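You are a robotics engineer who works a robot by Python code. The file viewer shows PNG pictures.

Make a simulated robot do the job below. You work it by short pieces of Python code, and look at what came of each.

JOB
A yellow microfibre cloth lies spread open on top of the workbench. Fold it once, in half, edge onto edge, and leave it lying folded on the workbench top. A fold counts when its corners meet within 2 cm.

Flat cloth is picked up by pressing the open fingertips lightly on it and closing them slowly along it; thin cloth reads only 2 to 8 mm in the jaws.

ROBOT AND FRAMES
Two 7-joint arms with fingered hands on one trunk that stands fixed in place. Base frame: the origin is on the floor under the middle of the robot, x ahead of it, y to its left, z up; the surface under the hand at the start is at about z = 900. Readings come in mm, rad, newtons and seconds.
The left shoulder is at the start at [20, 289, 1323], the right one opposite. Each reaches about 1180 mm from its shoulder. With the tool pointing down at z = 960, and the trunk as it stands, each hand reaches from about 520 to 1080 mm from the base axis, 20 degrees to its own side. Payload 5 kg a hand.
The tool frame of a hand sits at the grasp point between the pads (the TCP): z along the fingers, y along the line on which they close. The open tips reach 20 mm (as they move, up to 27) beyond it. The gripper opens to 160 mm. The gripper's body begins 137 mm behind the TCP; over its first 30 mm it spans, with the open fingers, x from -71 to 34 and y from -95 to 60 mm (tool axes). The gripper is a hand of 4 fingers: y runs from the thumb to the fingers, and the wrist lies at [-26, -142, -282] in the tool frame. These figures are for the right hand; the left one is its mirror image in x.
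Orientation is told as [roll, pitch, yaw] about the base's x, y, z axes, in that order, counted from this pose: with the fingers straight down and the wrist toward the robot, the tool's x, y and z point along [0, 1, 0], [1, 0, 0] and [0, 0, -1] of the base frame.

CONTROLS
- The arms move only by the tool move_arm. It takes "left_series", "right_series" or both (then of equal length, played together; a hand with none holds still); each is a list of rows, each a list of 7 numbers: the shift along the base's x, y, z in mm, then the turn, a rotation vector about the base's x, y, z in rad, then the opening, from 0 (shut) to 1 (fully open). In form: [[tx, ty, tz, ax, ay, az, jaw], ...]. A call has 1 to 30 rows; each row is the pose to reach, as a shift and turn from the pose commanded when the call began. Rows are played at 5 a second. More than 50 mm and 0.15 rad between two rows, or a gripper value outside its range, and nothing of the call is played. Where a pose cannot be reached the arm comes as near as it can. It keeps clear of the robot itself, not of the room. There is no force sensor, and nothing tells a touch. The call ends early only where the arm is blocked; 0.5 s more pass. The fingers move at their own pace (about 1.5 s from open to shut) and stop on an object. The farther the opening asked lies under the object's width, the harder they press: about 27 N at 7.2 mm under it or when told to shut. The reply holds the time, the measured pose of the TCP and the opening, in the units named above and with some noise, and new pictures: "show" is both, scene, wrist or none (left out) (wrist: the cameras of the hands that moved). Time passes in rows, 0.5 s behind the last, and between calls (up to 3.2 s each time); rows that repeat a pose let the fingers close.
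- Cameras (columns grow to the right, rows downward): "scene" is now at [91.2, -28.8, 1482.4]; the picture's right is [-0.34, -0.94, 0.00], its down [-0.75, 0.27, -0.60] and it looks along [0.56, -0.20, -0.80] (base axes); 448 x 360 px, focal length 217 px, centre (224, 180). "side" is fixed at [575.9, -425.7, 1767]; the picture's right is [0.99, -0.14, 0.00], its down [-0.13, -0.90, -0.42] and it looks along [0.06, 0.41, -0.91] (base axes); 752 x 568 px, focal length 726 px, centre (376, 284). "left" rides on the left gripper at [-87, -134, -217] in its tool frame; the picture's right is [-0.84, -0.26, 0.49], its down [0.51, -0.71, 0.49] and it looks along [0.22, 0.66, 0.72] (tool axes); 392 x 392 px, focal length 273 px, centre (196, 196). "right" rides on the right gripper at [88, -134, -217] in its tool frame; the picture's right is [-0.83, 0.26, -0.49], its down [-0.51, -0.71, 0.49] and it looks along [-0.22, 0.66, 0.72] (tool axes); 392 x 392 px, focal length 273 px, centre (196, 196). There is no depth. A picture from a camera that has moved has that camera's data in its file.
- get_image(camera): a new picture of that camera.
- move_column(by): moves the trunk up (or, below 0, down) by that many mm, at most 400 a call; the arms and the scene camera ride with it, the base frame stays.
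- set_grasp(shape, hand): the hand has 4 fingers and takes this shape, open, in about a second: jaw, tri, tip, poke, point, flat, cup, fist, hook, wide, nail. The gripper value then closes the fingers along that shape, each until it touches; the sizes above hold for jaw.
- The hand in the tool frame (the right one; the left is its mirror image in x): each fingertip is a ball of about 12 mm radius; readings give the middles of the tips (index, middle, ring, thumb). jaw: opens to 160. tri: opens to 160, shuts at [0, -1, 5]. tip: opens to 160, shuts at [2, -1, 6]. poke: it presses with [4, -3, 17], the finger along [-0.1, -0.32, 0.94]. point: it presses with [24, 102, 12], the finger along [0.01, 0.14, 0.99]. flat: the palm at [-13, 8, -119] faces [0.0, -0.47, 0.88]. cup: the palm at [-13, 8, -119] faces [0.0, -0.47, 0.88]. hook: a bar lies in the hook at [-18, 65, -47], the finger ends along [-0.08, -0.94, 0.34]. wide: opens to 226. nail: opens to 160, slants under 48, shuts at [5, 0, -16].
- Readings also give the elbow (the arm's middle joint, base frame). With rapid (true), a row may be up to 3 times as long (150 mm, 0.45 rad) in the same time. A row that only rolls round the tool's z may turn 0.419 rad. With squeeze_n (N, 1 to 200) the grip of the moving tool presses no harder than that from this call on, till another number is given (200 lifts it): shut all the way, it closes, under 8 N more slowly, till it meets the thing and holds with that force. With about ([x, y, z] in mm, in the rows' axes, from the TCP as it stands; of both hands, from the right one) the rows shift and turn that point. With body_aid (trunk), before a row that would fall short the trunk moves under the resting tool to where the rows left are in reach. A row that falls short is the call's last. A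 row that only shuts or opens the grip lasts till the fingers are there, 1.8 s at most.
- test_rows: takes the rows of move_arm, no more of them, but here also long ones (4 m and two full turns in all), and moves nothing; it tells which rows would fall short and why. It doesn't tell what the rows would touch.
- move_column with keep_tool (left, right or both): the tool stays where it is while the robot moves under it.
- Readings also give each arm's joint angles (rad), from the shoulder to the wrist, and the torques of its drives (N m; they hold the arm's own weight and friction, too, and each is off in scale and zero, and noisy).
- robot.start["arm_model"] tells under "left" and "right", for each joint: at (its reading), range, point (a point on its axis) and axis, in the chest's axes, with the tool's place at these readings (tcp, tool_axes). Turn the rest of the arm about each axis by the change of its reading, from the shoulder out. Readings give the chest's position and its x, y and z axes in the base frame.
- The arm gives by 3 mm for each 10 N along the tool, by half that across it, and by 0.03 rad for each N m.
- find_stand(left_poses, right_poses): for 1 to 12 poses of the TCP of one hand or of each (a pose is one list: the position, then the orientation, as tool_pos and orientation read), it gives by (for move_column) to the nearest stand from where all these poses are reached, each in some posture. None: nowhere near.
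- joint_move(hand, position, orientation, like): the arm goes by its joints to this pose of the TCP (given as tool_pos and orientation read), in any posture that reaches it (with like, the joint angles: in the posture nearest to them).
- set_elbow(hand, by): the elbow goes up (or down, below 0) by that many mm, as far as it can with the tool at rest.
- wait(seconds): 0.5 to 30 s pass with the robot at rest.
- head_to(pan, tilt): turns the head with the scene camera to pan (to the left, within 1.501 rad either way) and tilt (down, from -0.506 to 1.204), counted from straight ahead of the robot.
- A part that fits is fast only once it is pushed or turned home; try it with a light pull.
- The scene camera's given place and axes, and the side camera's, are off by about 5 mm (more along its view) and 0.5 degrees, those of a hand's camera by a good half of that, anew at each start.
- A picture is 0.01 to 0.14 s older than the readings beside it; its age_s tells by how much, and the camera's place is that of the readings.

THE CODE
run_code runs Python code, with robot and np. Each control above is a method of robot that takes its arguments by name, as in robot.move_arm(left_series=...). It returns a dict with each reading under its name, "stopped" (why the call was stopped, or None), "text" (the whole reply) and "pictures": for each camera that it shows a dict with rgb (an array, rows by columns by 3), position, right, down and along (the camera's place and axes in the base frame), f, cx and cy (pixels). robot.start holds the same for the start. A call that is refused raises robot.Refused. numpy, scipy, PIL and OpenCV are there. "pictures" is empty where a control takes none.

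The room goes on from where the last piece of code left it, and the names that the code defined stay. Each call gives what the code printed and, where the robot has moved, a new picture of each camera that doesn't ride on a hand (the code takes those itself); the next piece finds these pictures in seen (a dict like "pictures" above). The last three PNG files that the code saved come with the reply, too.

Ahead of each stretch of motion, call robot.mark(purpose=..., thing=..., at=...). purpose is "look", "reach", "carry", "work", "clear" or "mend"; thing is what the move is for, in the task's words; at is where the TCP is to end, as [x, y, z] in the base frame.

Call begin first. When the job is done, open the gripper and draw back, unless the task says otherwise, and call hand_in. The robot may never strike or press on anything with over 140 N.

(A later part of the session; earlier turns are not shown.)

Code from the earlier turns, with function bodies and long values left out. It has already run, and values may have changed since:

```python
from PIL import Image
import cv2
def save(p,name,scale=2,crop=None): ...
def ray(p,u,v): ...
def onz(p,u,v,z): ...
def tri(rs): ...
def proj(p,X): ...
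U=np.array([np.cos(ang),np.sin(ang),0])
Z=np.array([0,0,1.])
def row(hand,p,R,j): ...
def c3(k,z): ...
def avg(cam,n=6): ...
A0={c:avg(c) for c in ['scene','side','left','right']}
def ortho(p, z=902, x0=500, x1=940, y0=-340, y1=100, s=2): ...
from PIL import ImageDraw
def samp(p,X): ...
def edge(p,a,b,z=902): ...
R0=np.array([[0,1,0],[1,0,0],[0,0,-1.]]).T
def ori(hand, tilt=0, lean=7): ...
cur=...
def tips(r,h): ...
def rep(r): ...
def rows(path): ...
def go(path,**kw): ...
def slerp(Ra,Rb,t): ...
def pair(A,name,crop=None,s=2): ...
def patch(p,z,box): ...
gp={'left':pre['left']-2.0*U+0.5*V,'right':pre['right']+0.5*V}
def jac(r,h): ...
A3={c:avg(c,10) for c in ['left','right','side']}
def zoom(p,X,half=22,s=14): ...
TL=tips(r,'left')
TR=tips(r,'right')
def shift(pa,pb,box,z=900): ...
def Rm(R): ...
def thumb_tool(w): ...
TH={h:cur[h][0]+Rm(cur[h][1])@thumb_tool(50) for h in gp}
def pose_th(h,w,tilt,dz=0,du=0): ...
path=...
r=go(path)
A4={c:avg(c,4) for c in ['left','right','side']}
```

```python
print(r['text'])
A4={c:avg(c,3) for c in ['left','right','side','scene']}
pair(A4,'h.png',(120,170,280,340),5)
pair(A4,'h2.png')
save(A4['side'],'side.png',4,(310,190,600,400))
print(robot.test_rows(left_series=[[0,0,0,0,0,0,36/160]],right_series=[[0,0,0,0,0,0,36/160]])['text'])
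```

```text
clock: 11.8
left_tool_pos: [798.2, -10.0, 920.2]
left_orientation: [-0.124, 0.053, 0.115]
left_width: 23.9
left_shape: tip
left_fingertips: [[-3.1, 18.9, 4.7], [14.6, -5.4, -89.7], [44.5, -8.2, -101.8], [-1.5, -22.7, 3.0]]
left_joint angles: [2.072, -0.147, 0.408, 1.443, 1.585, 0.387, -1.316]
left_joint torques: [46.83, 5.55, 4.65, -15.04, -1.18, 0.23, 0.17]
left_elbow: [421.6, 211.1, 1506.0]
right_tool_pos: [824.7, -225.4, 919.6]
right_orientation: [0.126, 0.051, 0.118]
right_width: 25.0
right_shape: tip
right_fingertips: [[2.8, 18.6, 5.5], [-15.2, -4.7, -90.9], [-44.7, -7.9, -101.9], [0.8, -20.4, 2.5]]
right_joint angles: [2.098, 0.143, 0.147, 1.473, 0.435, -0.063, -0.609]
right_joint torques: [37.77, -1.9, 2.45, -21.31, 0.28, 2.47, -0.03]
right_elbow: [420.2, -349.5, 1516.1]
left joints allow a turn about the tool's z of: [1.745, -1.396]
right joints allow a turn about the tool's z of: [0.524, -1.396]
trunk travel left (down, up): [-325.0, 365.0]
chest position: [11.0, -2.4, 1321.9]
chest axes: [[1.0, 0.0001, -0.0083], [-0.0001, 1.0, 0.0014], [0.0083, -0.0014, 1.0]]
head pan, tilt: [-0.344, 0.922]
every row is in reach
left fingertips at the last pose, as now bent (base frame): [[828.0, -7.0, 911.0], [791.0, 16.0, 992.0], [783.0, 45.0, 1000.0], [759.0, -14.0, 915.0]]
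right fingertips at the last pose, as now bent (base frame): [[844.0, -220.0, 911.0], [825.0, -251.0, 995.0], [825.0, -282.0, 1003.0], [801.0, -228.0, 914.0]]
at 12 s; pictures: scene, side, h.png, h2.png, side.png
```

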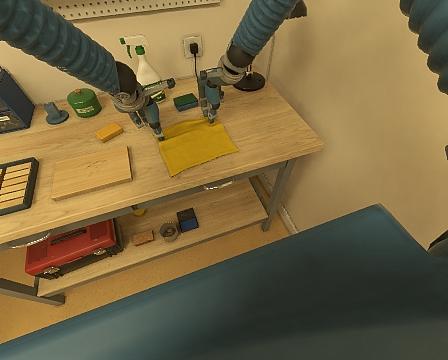

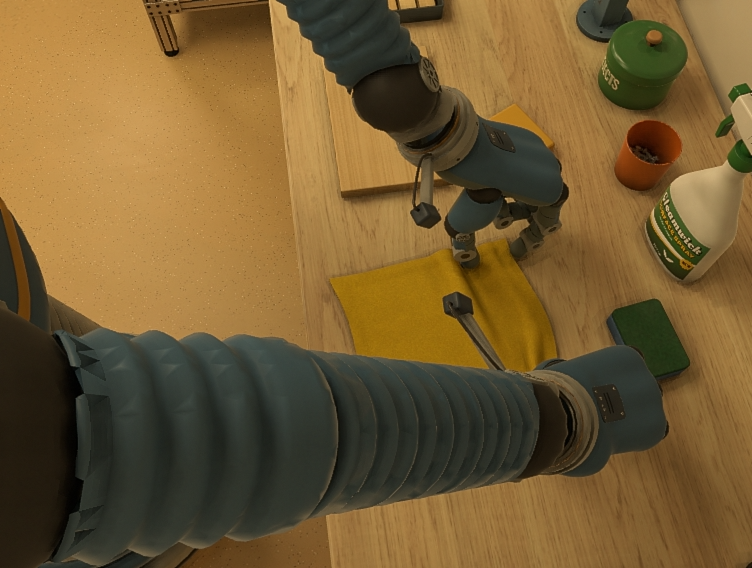

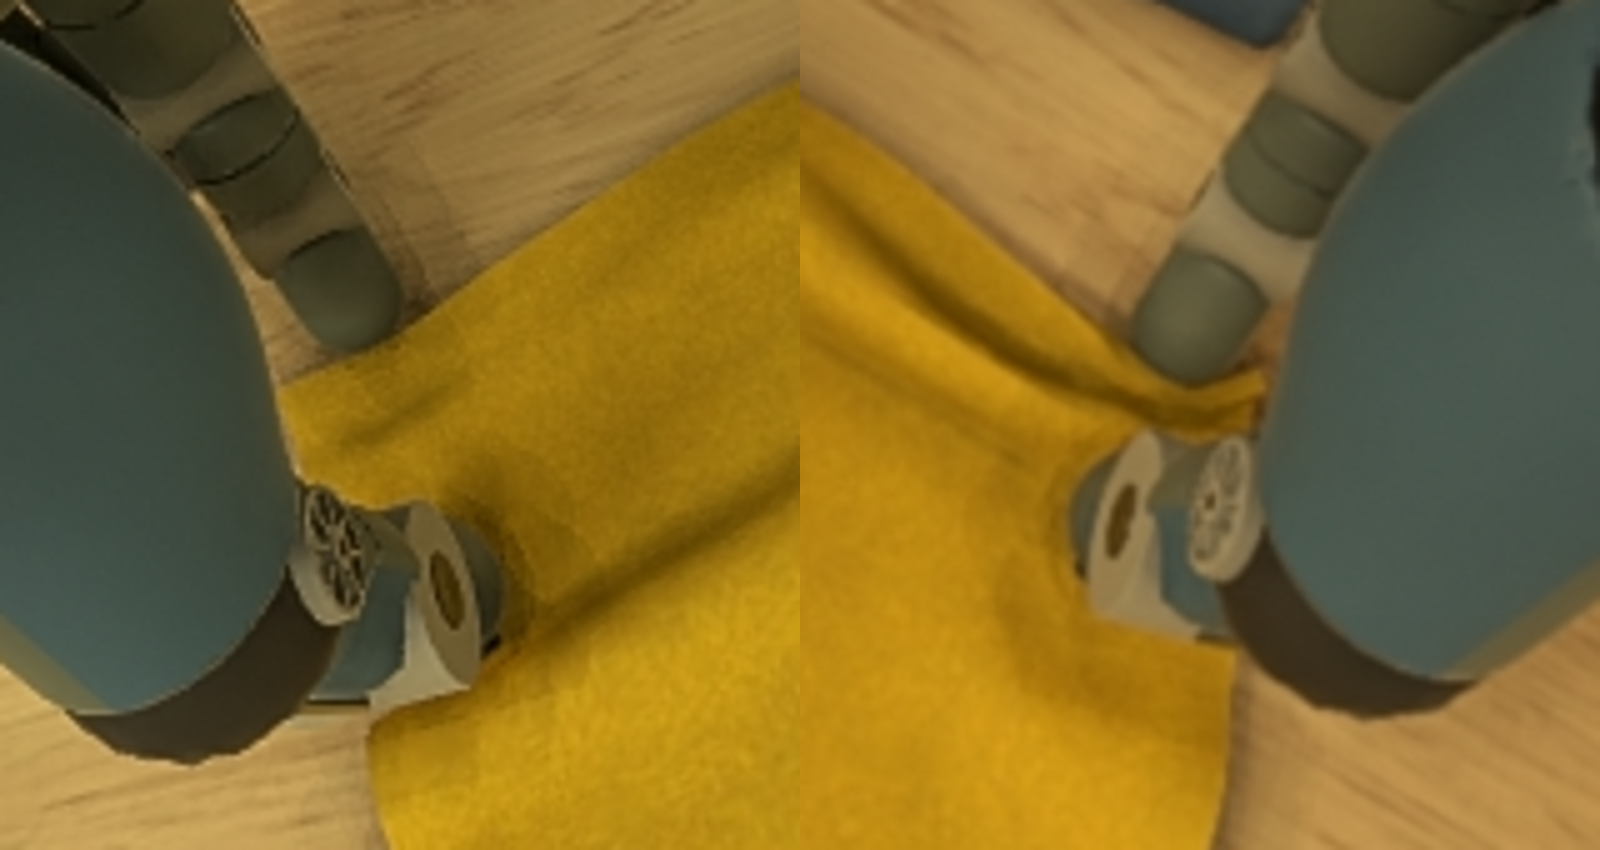

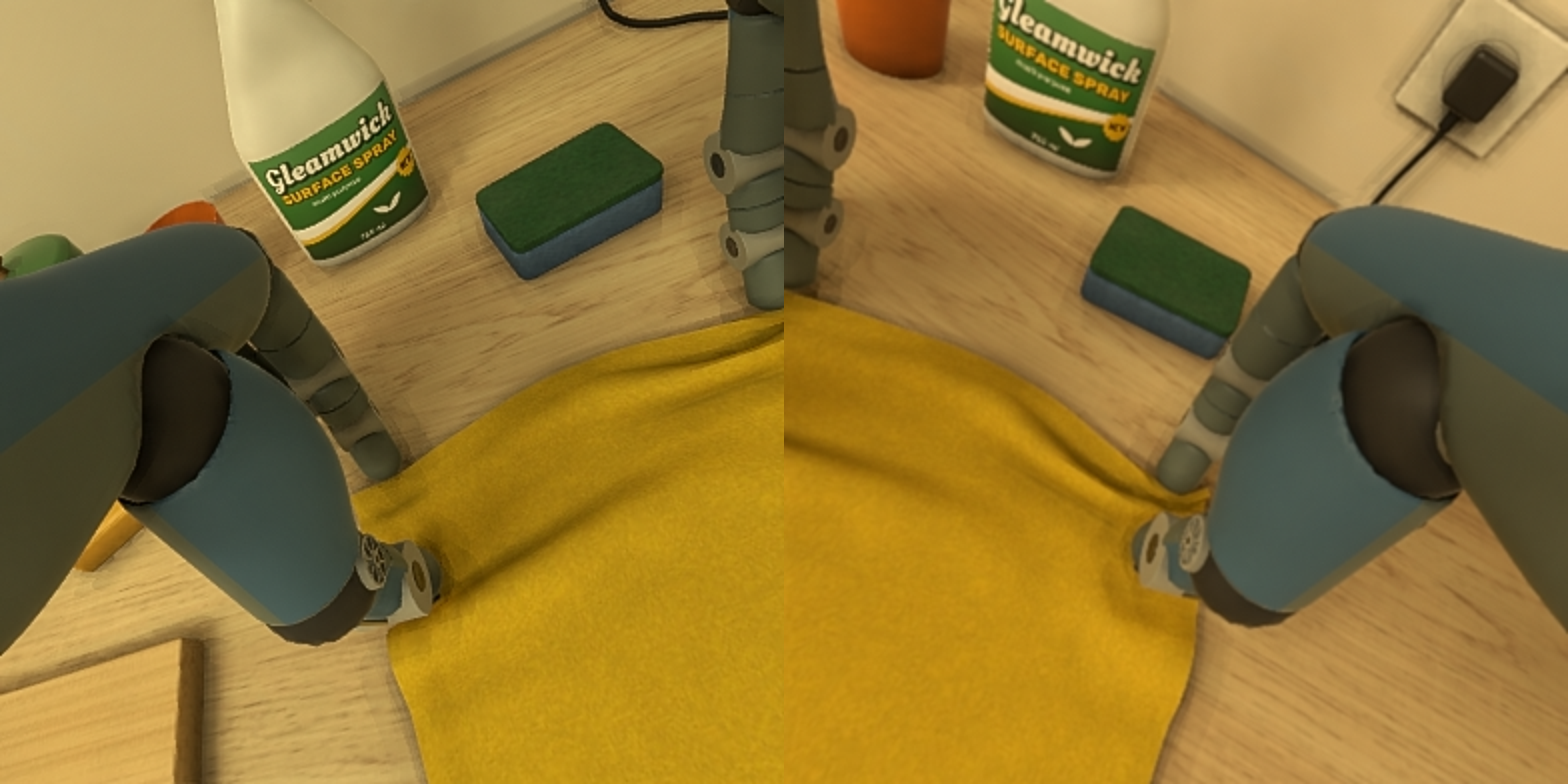

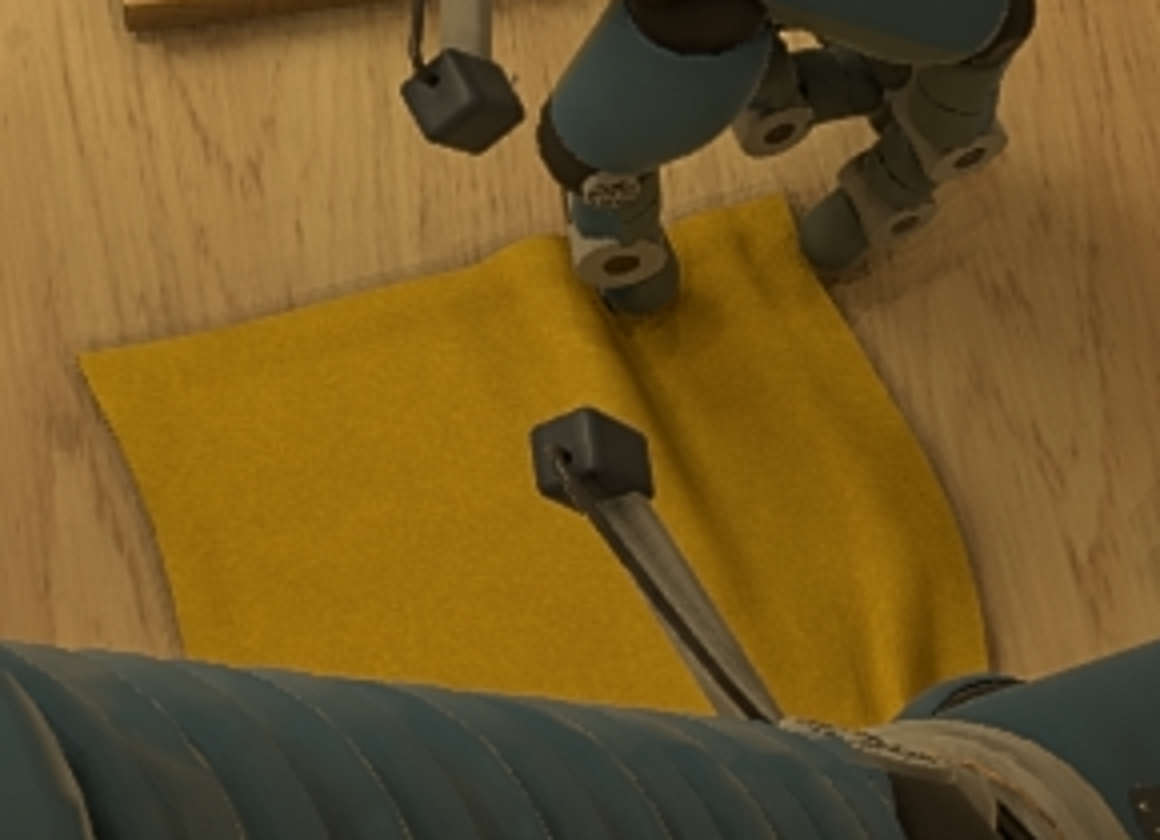

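```python
path={'left':[(cur['left'][0]-0.5*Z*min(i,2)-0.8*U*min(i,3),cur['left'][1],w/160) for i,w in enumerate([27,18,9,0,0,0])],
      'right':[(cur['right'][0]-0.3*Z*min(i,2),cur['right'][1],w/160) for i,w in enumerate([18,12,6,0,0,0])]}
r=go(path)
A5={c:avg(c,3) for c in ['left','right','side','scene']}
pair(A5,'h.png',(120,170,280,340),5)
pair(A5,'h2.png')
save(A5['side'],'side.png',4,(310,190,600,400))
```

```text
t 33.0 stopped None
left pos [798.3, -9.2, 921.0] err [4.2 0.1 6.7] ori [-0.128, 0.044, 0.115] w 35.3
   tips tool [[-1.3, 30.1, 7.0], [15.0, -5.8, -73.4], [44.5, -10.7, -87.2], [-0.4, -32.4, 4.6]] 
   index [828.1  -8.  912.9] thumb [766.1 -13.9 917.9] elbow [421.5, 206.1, 1505.3] 
   tq [42.54, 4.46, 4.54, -12.08, -0.74, 0.3, -0.17]
right pos [824.9, -225.3, 921.6] err [-0.4  1.3  6.9] ori [0.128, 0.055, 0.118] w 0.0
   tips tool [[3.8, 11.8, 6.7], [-14.9, -3.4, -92.1], [-46.5, -6.2, -102.9], [-0.5, -12.8, 4.9]] 
   index [ 835.7 -219.4  914.8] thumb [ 811.9 -226.7  917.4] elbow [418.5, -347.3, 1516.6] 
   tq [36.49, -1.15, 1.61, -18.82, -0.11, 2.76, -0.23]
at 33 s; pictures: scene, side, h.png, h2.png, side.png
```

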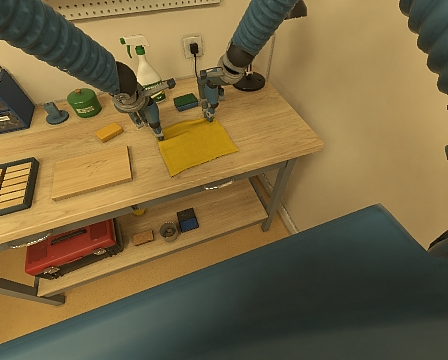

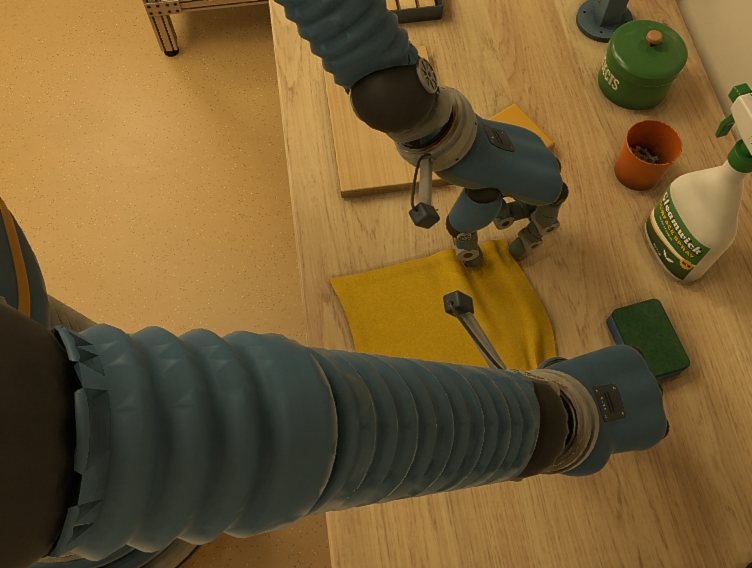

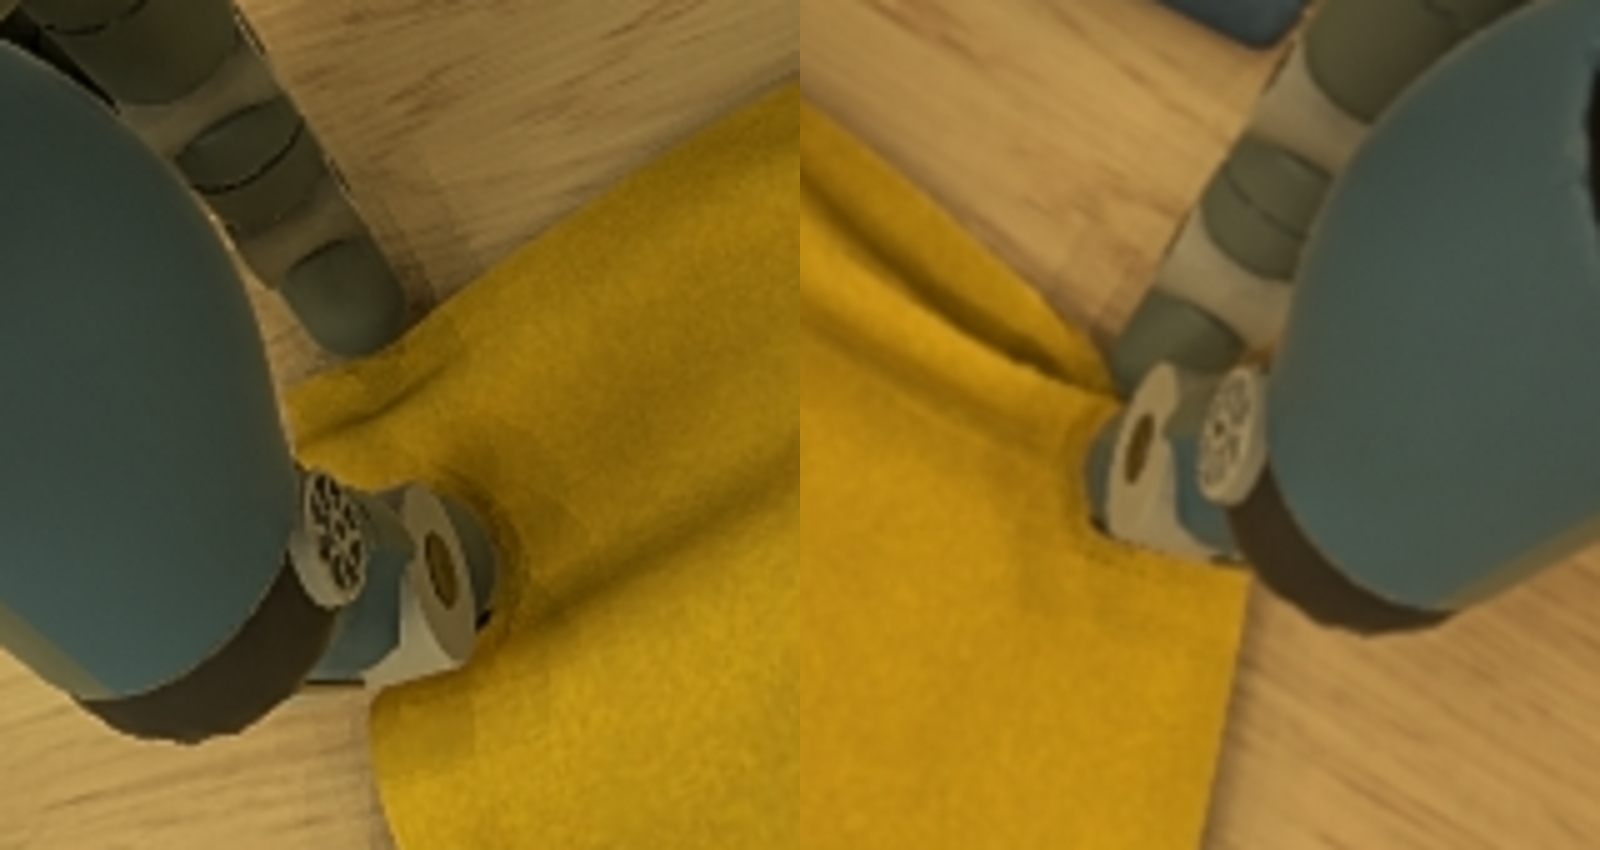

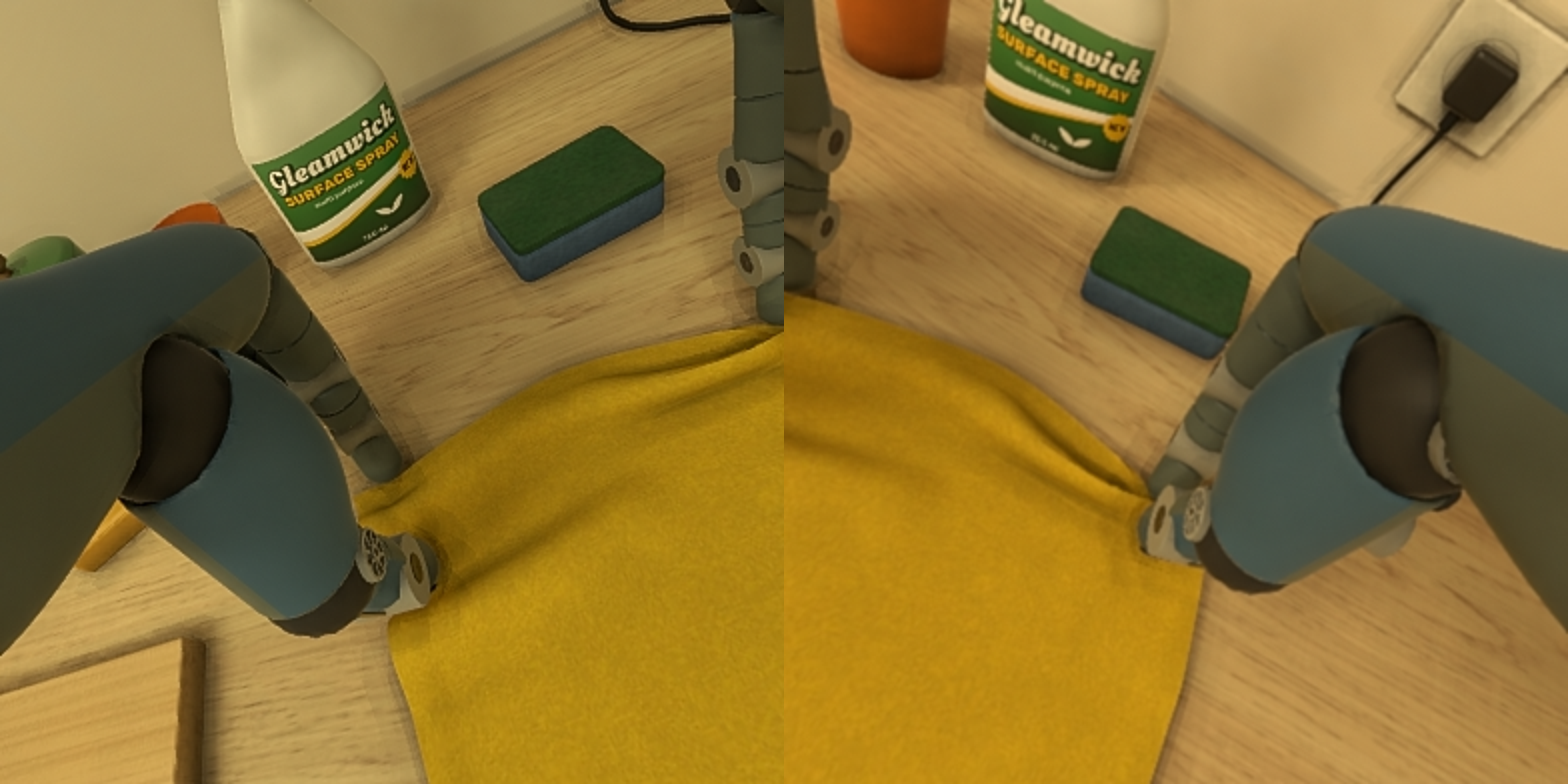

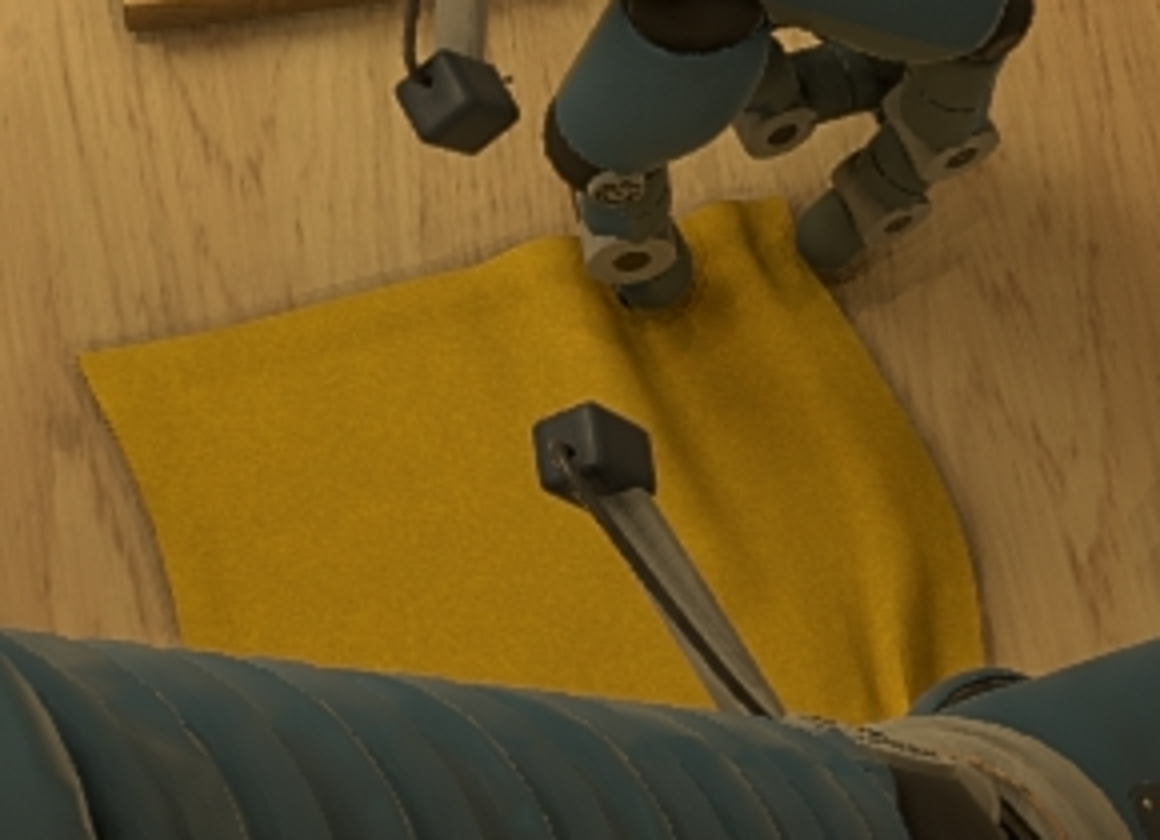

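```python
p,R=cur['left']
path={'left':[(p+dz*Z+du*U,R,0) for dz,du in [(1.5,1),(3,2),(3,2),(3,2),(3,2)]]}
r=go(path)
A6={c:avg(c,3) for c in ['left','right','side','scene']}
pair(A6,'h.png',(120,170,280,340),5)
save(A6['side'],'side.png',4,(310,190,600,400))
```

```text
t 34.1 stopped None
left pos [797.9, -9.3, 921.2] err [ 1.8 -0.2  3.9] ori [-0.124, 0.05, 0.115] w 36.9
   tips tool [[-1.2, 31.1, 6.8], [15.0, -5.8, -73.4], [44.5, -10.7, -87.2], [-0.4, -32.4, 4.6]] 
   index [828.7  -7.8 913.1] thumb [765.6 -14.  918.3] elbow [421.2, 210.0, 1508.3] 
   tq [46.43, 5.17, 4.96, -13.78, -1.08, 0.42, 0.02]
right pos [824.9, -225.3, 921.6] err [-0.4  1.3  6.9] ori [0.128, 0.055, 0.118] w 0.0
   tips tool [[3.8, 11.8, 6.7], [-14.9, -3.4, -92.1], [-46.5, -6.2, -102.9], [-0.5, -12.8, 4.9]] 
   index [ 835.7 -219.4  914.8] thumb [ 811.9 -226.7  917.4] elbow [418.5, -347.3, 1516.6] 
   tq [36.51, -1.15, 2.42, -18.97, -0.08, 2.95, -0.31]
at 34 s; pictures: scene, side, h.png, side.png
```

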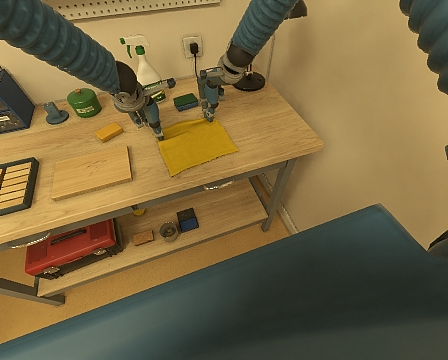

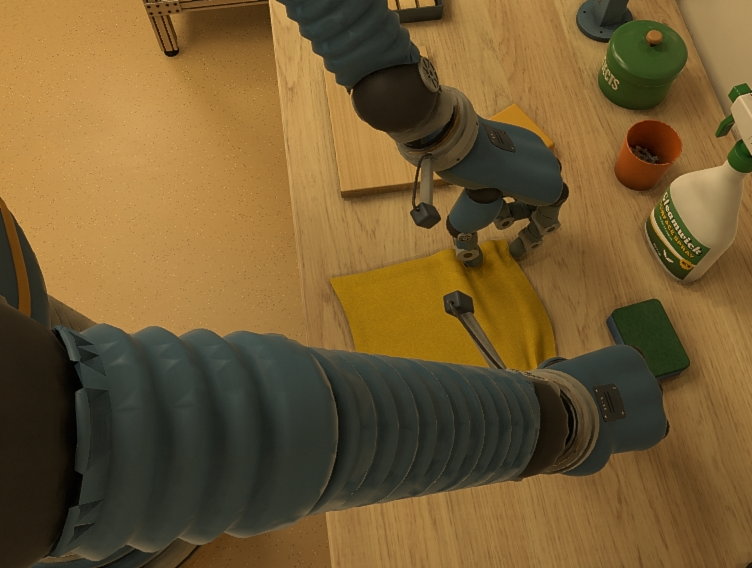

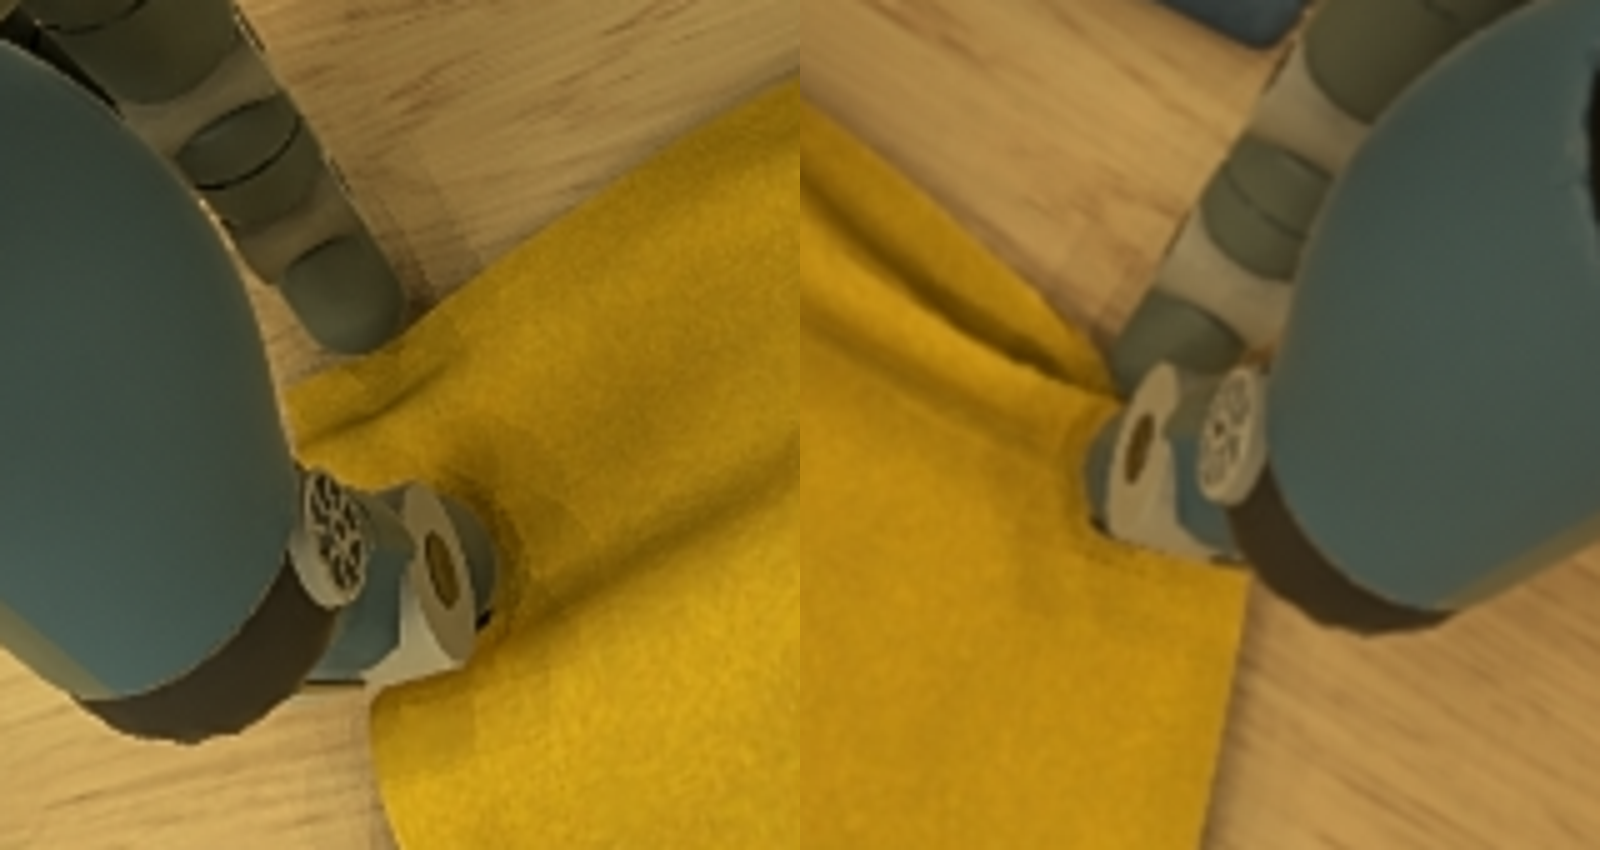

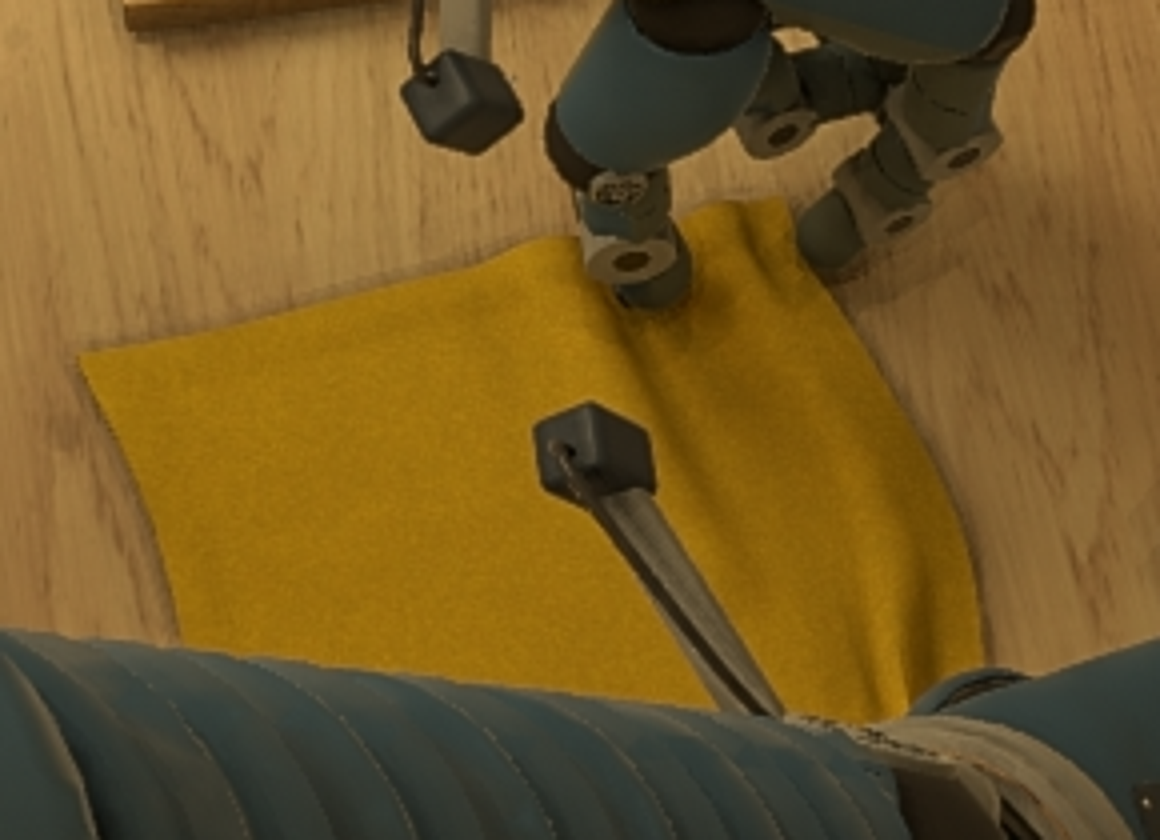

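```python
p,R=cur['left']
robot.mark(purpose='mend',thing='left pinch on the yellow cloth',at=[float(v) for v in p+1.7*Z])
path={'left':[(p+dz*Z,R,w/160) for dz,w in [(1.7,41),(1.7,41),(1.7,0),(1.7,0)]]}
r=go(path)
A6={c:avg(c,3) for c in ['left','right','side','scene']}
pair(A6,'h.png',(120,170,280,340),5)
save(A6['side'],'side.png',4,(310,190,600,400))
```

```text
t 35.9 stopped None
left pos [797.9, -8.9, 921.1] err [1.8 0.2 2.1] ori [-0.122, 0.054, 0.116] w 15.9
   tips tool [[-2.7, 20.3, 7.3], [15.3, -5.2, -74.6], [44.5, -10.7, -87.2], [0.9, -21.8, 5.4]] 
   index [818.1 -10.1 913.1] thumb [776.  -11.2 916.8] elbow [422.0, 211.9, 1509.8] 
   tq [48.39, 6.04, 7.33, -14.93, -1.03, 0.05, 0.04]
right pos [824.9, -225.3, 921.6] err [-0.4  1.3  6.9] ori [0.128, 0.055, 0.118] w 0.0
   tips tool [[3.8, 11.8, 6.7], [-14.9, -3.4, -92.1], [-46.5, -6.2, -102.9], [-0.5, -12.8, 4.9]] 
   index [ 835.7 -219.4  914.8] thumb [ 811.9 -226.7  917.4] elbow [419.4, -347.3, 1516.3] 
   tq [36.09, -0.8, 2.03, -18.79, 0.0, 2.75, -0.28]
at 37 s; pictures: scene, side, h.png, side.png
```

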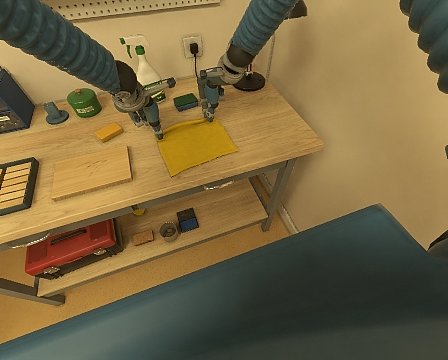

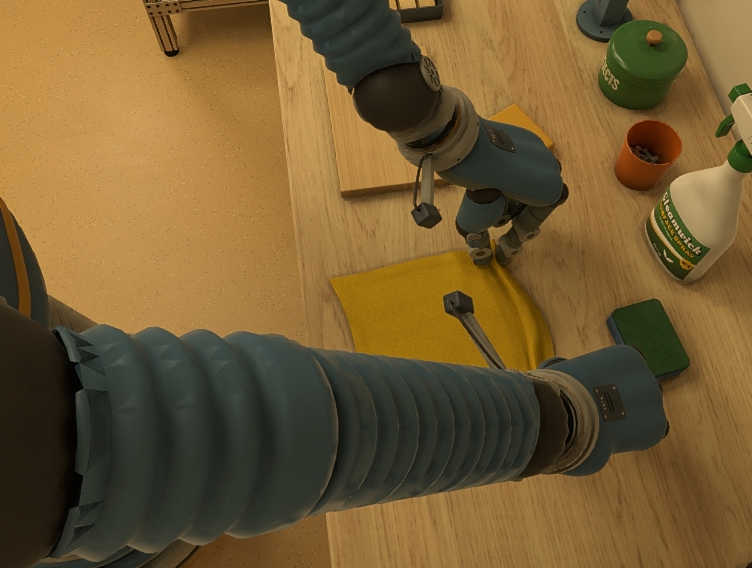

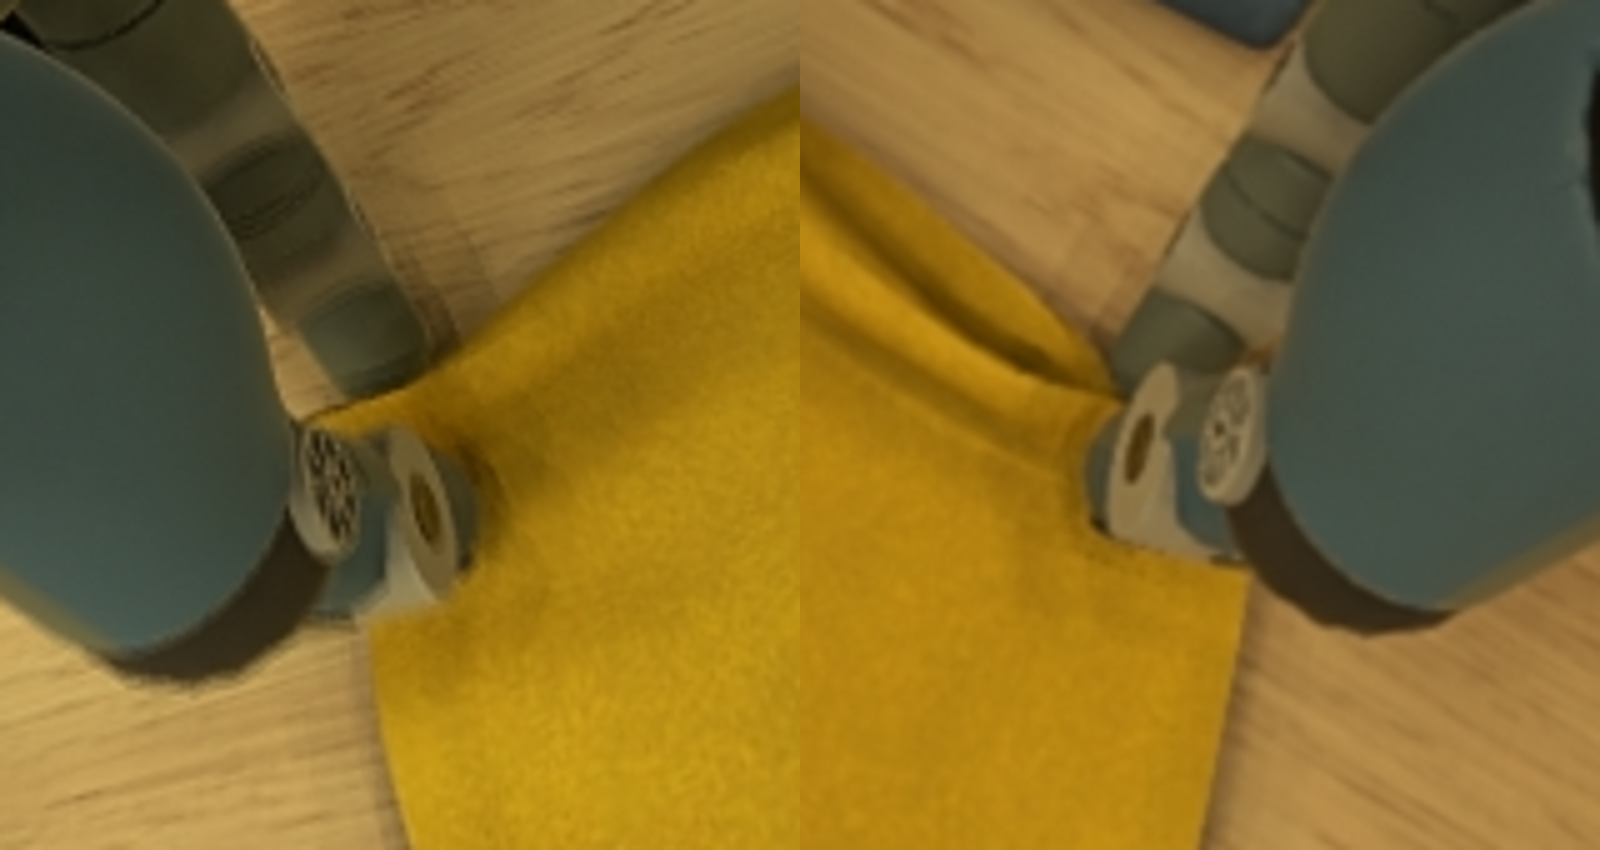

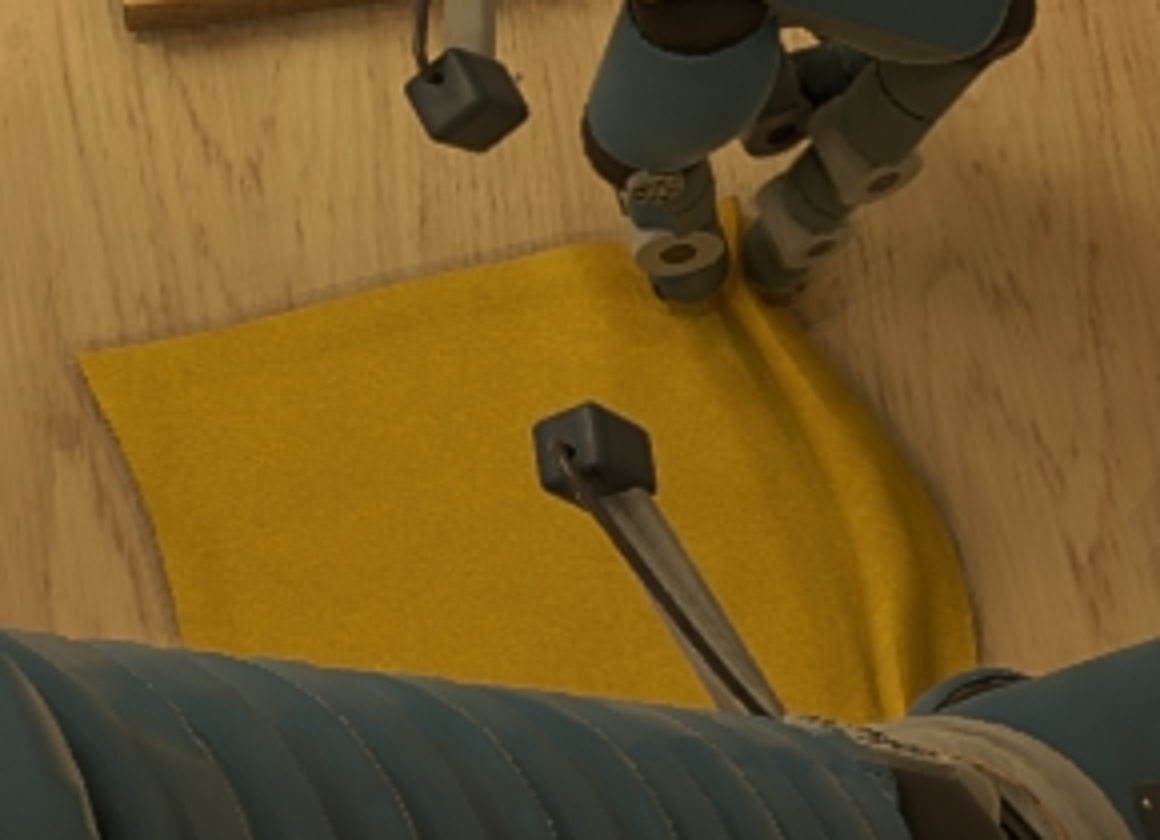

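```python
print(robot.test_rows(left_series=[[0,0,0,0,0,0,0]],right_series=[[0,0,0,0,0,0,0]])['text'])
A6={c:avg(c,4) for c in ['left','right','side','scene']}
pair(A6,'h.png',(120,170,280,340),5)
save(A6['side'],'side.png',8,(440,210,560,310))
Image.fromarray(np.hstack([ortho(A0['scene'],903),ortho(A6['scene'],903)])).save('o1.png')
print('NL side',onz(A6['side'],310+77/4,190+354/4,903),'was',onz(A0['side'],290+84/3,200+243/3,903))
```

```text
every row is in reach
left fingertips at the last pose, as now bent (base frame): [[805.0, -13.0, 915.0], [794.0, 17.0, 1012.0], [787.0, 48.0, 1019.0], [779.0, -11.0, 917.0]]
right fingertips at the last pose, as now bent (base frame): [[835.0, -220.0, 909.0], [829.0, -251.0, 1006.0], [829.0, -284.0, 1013.0], [811.0, -227.0, 912.0]]
NL side [571.7 -17.7 903. ] was [556.7 -19.3 903. ]
at 43 s; pictures: scene, side, h.png, side.png, o1.png
```

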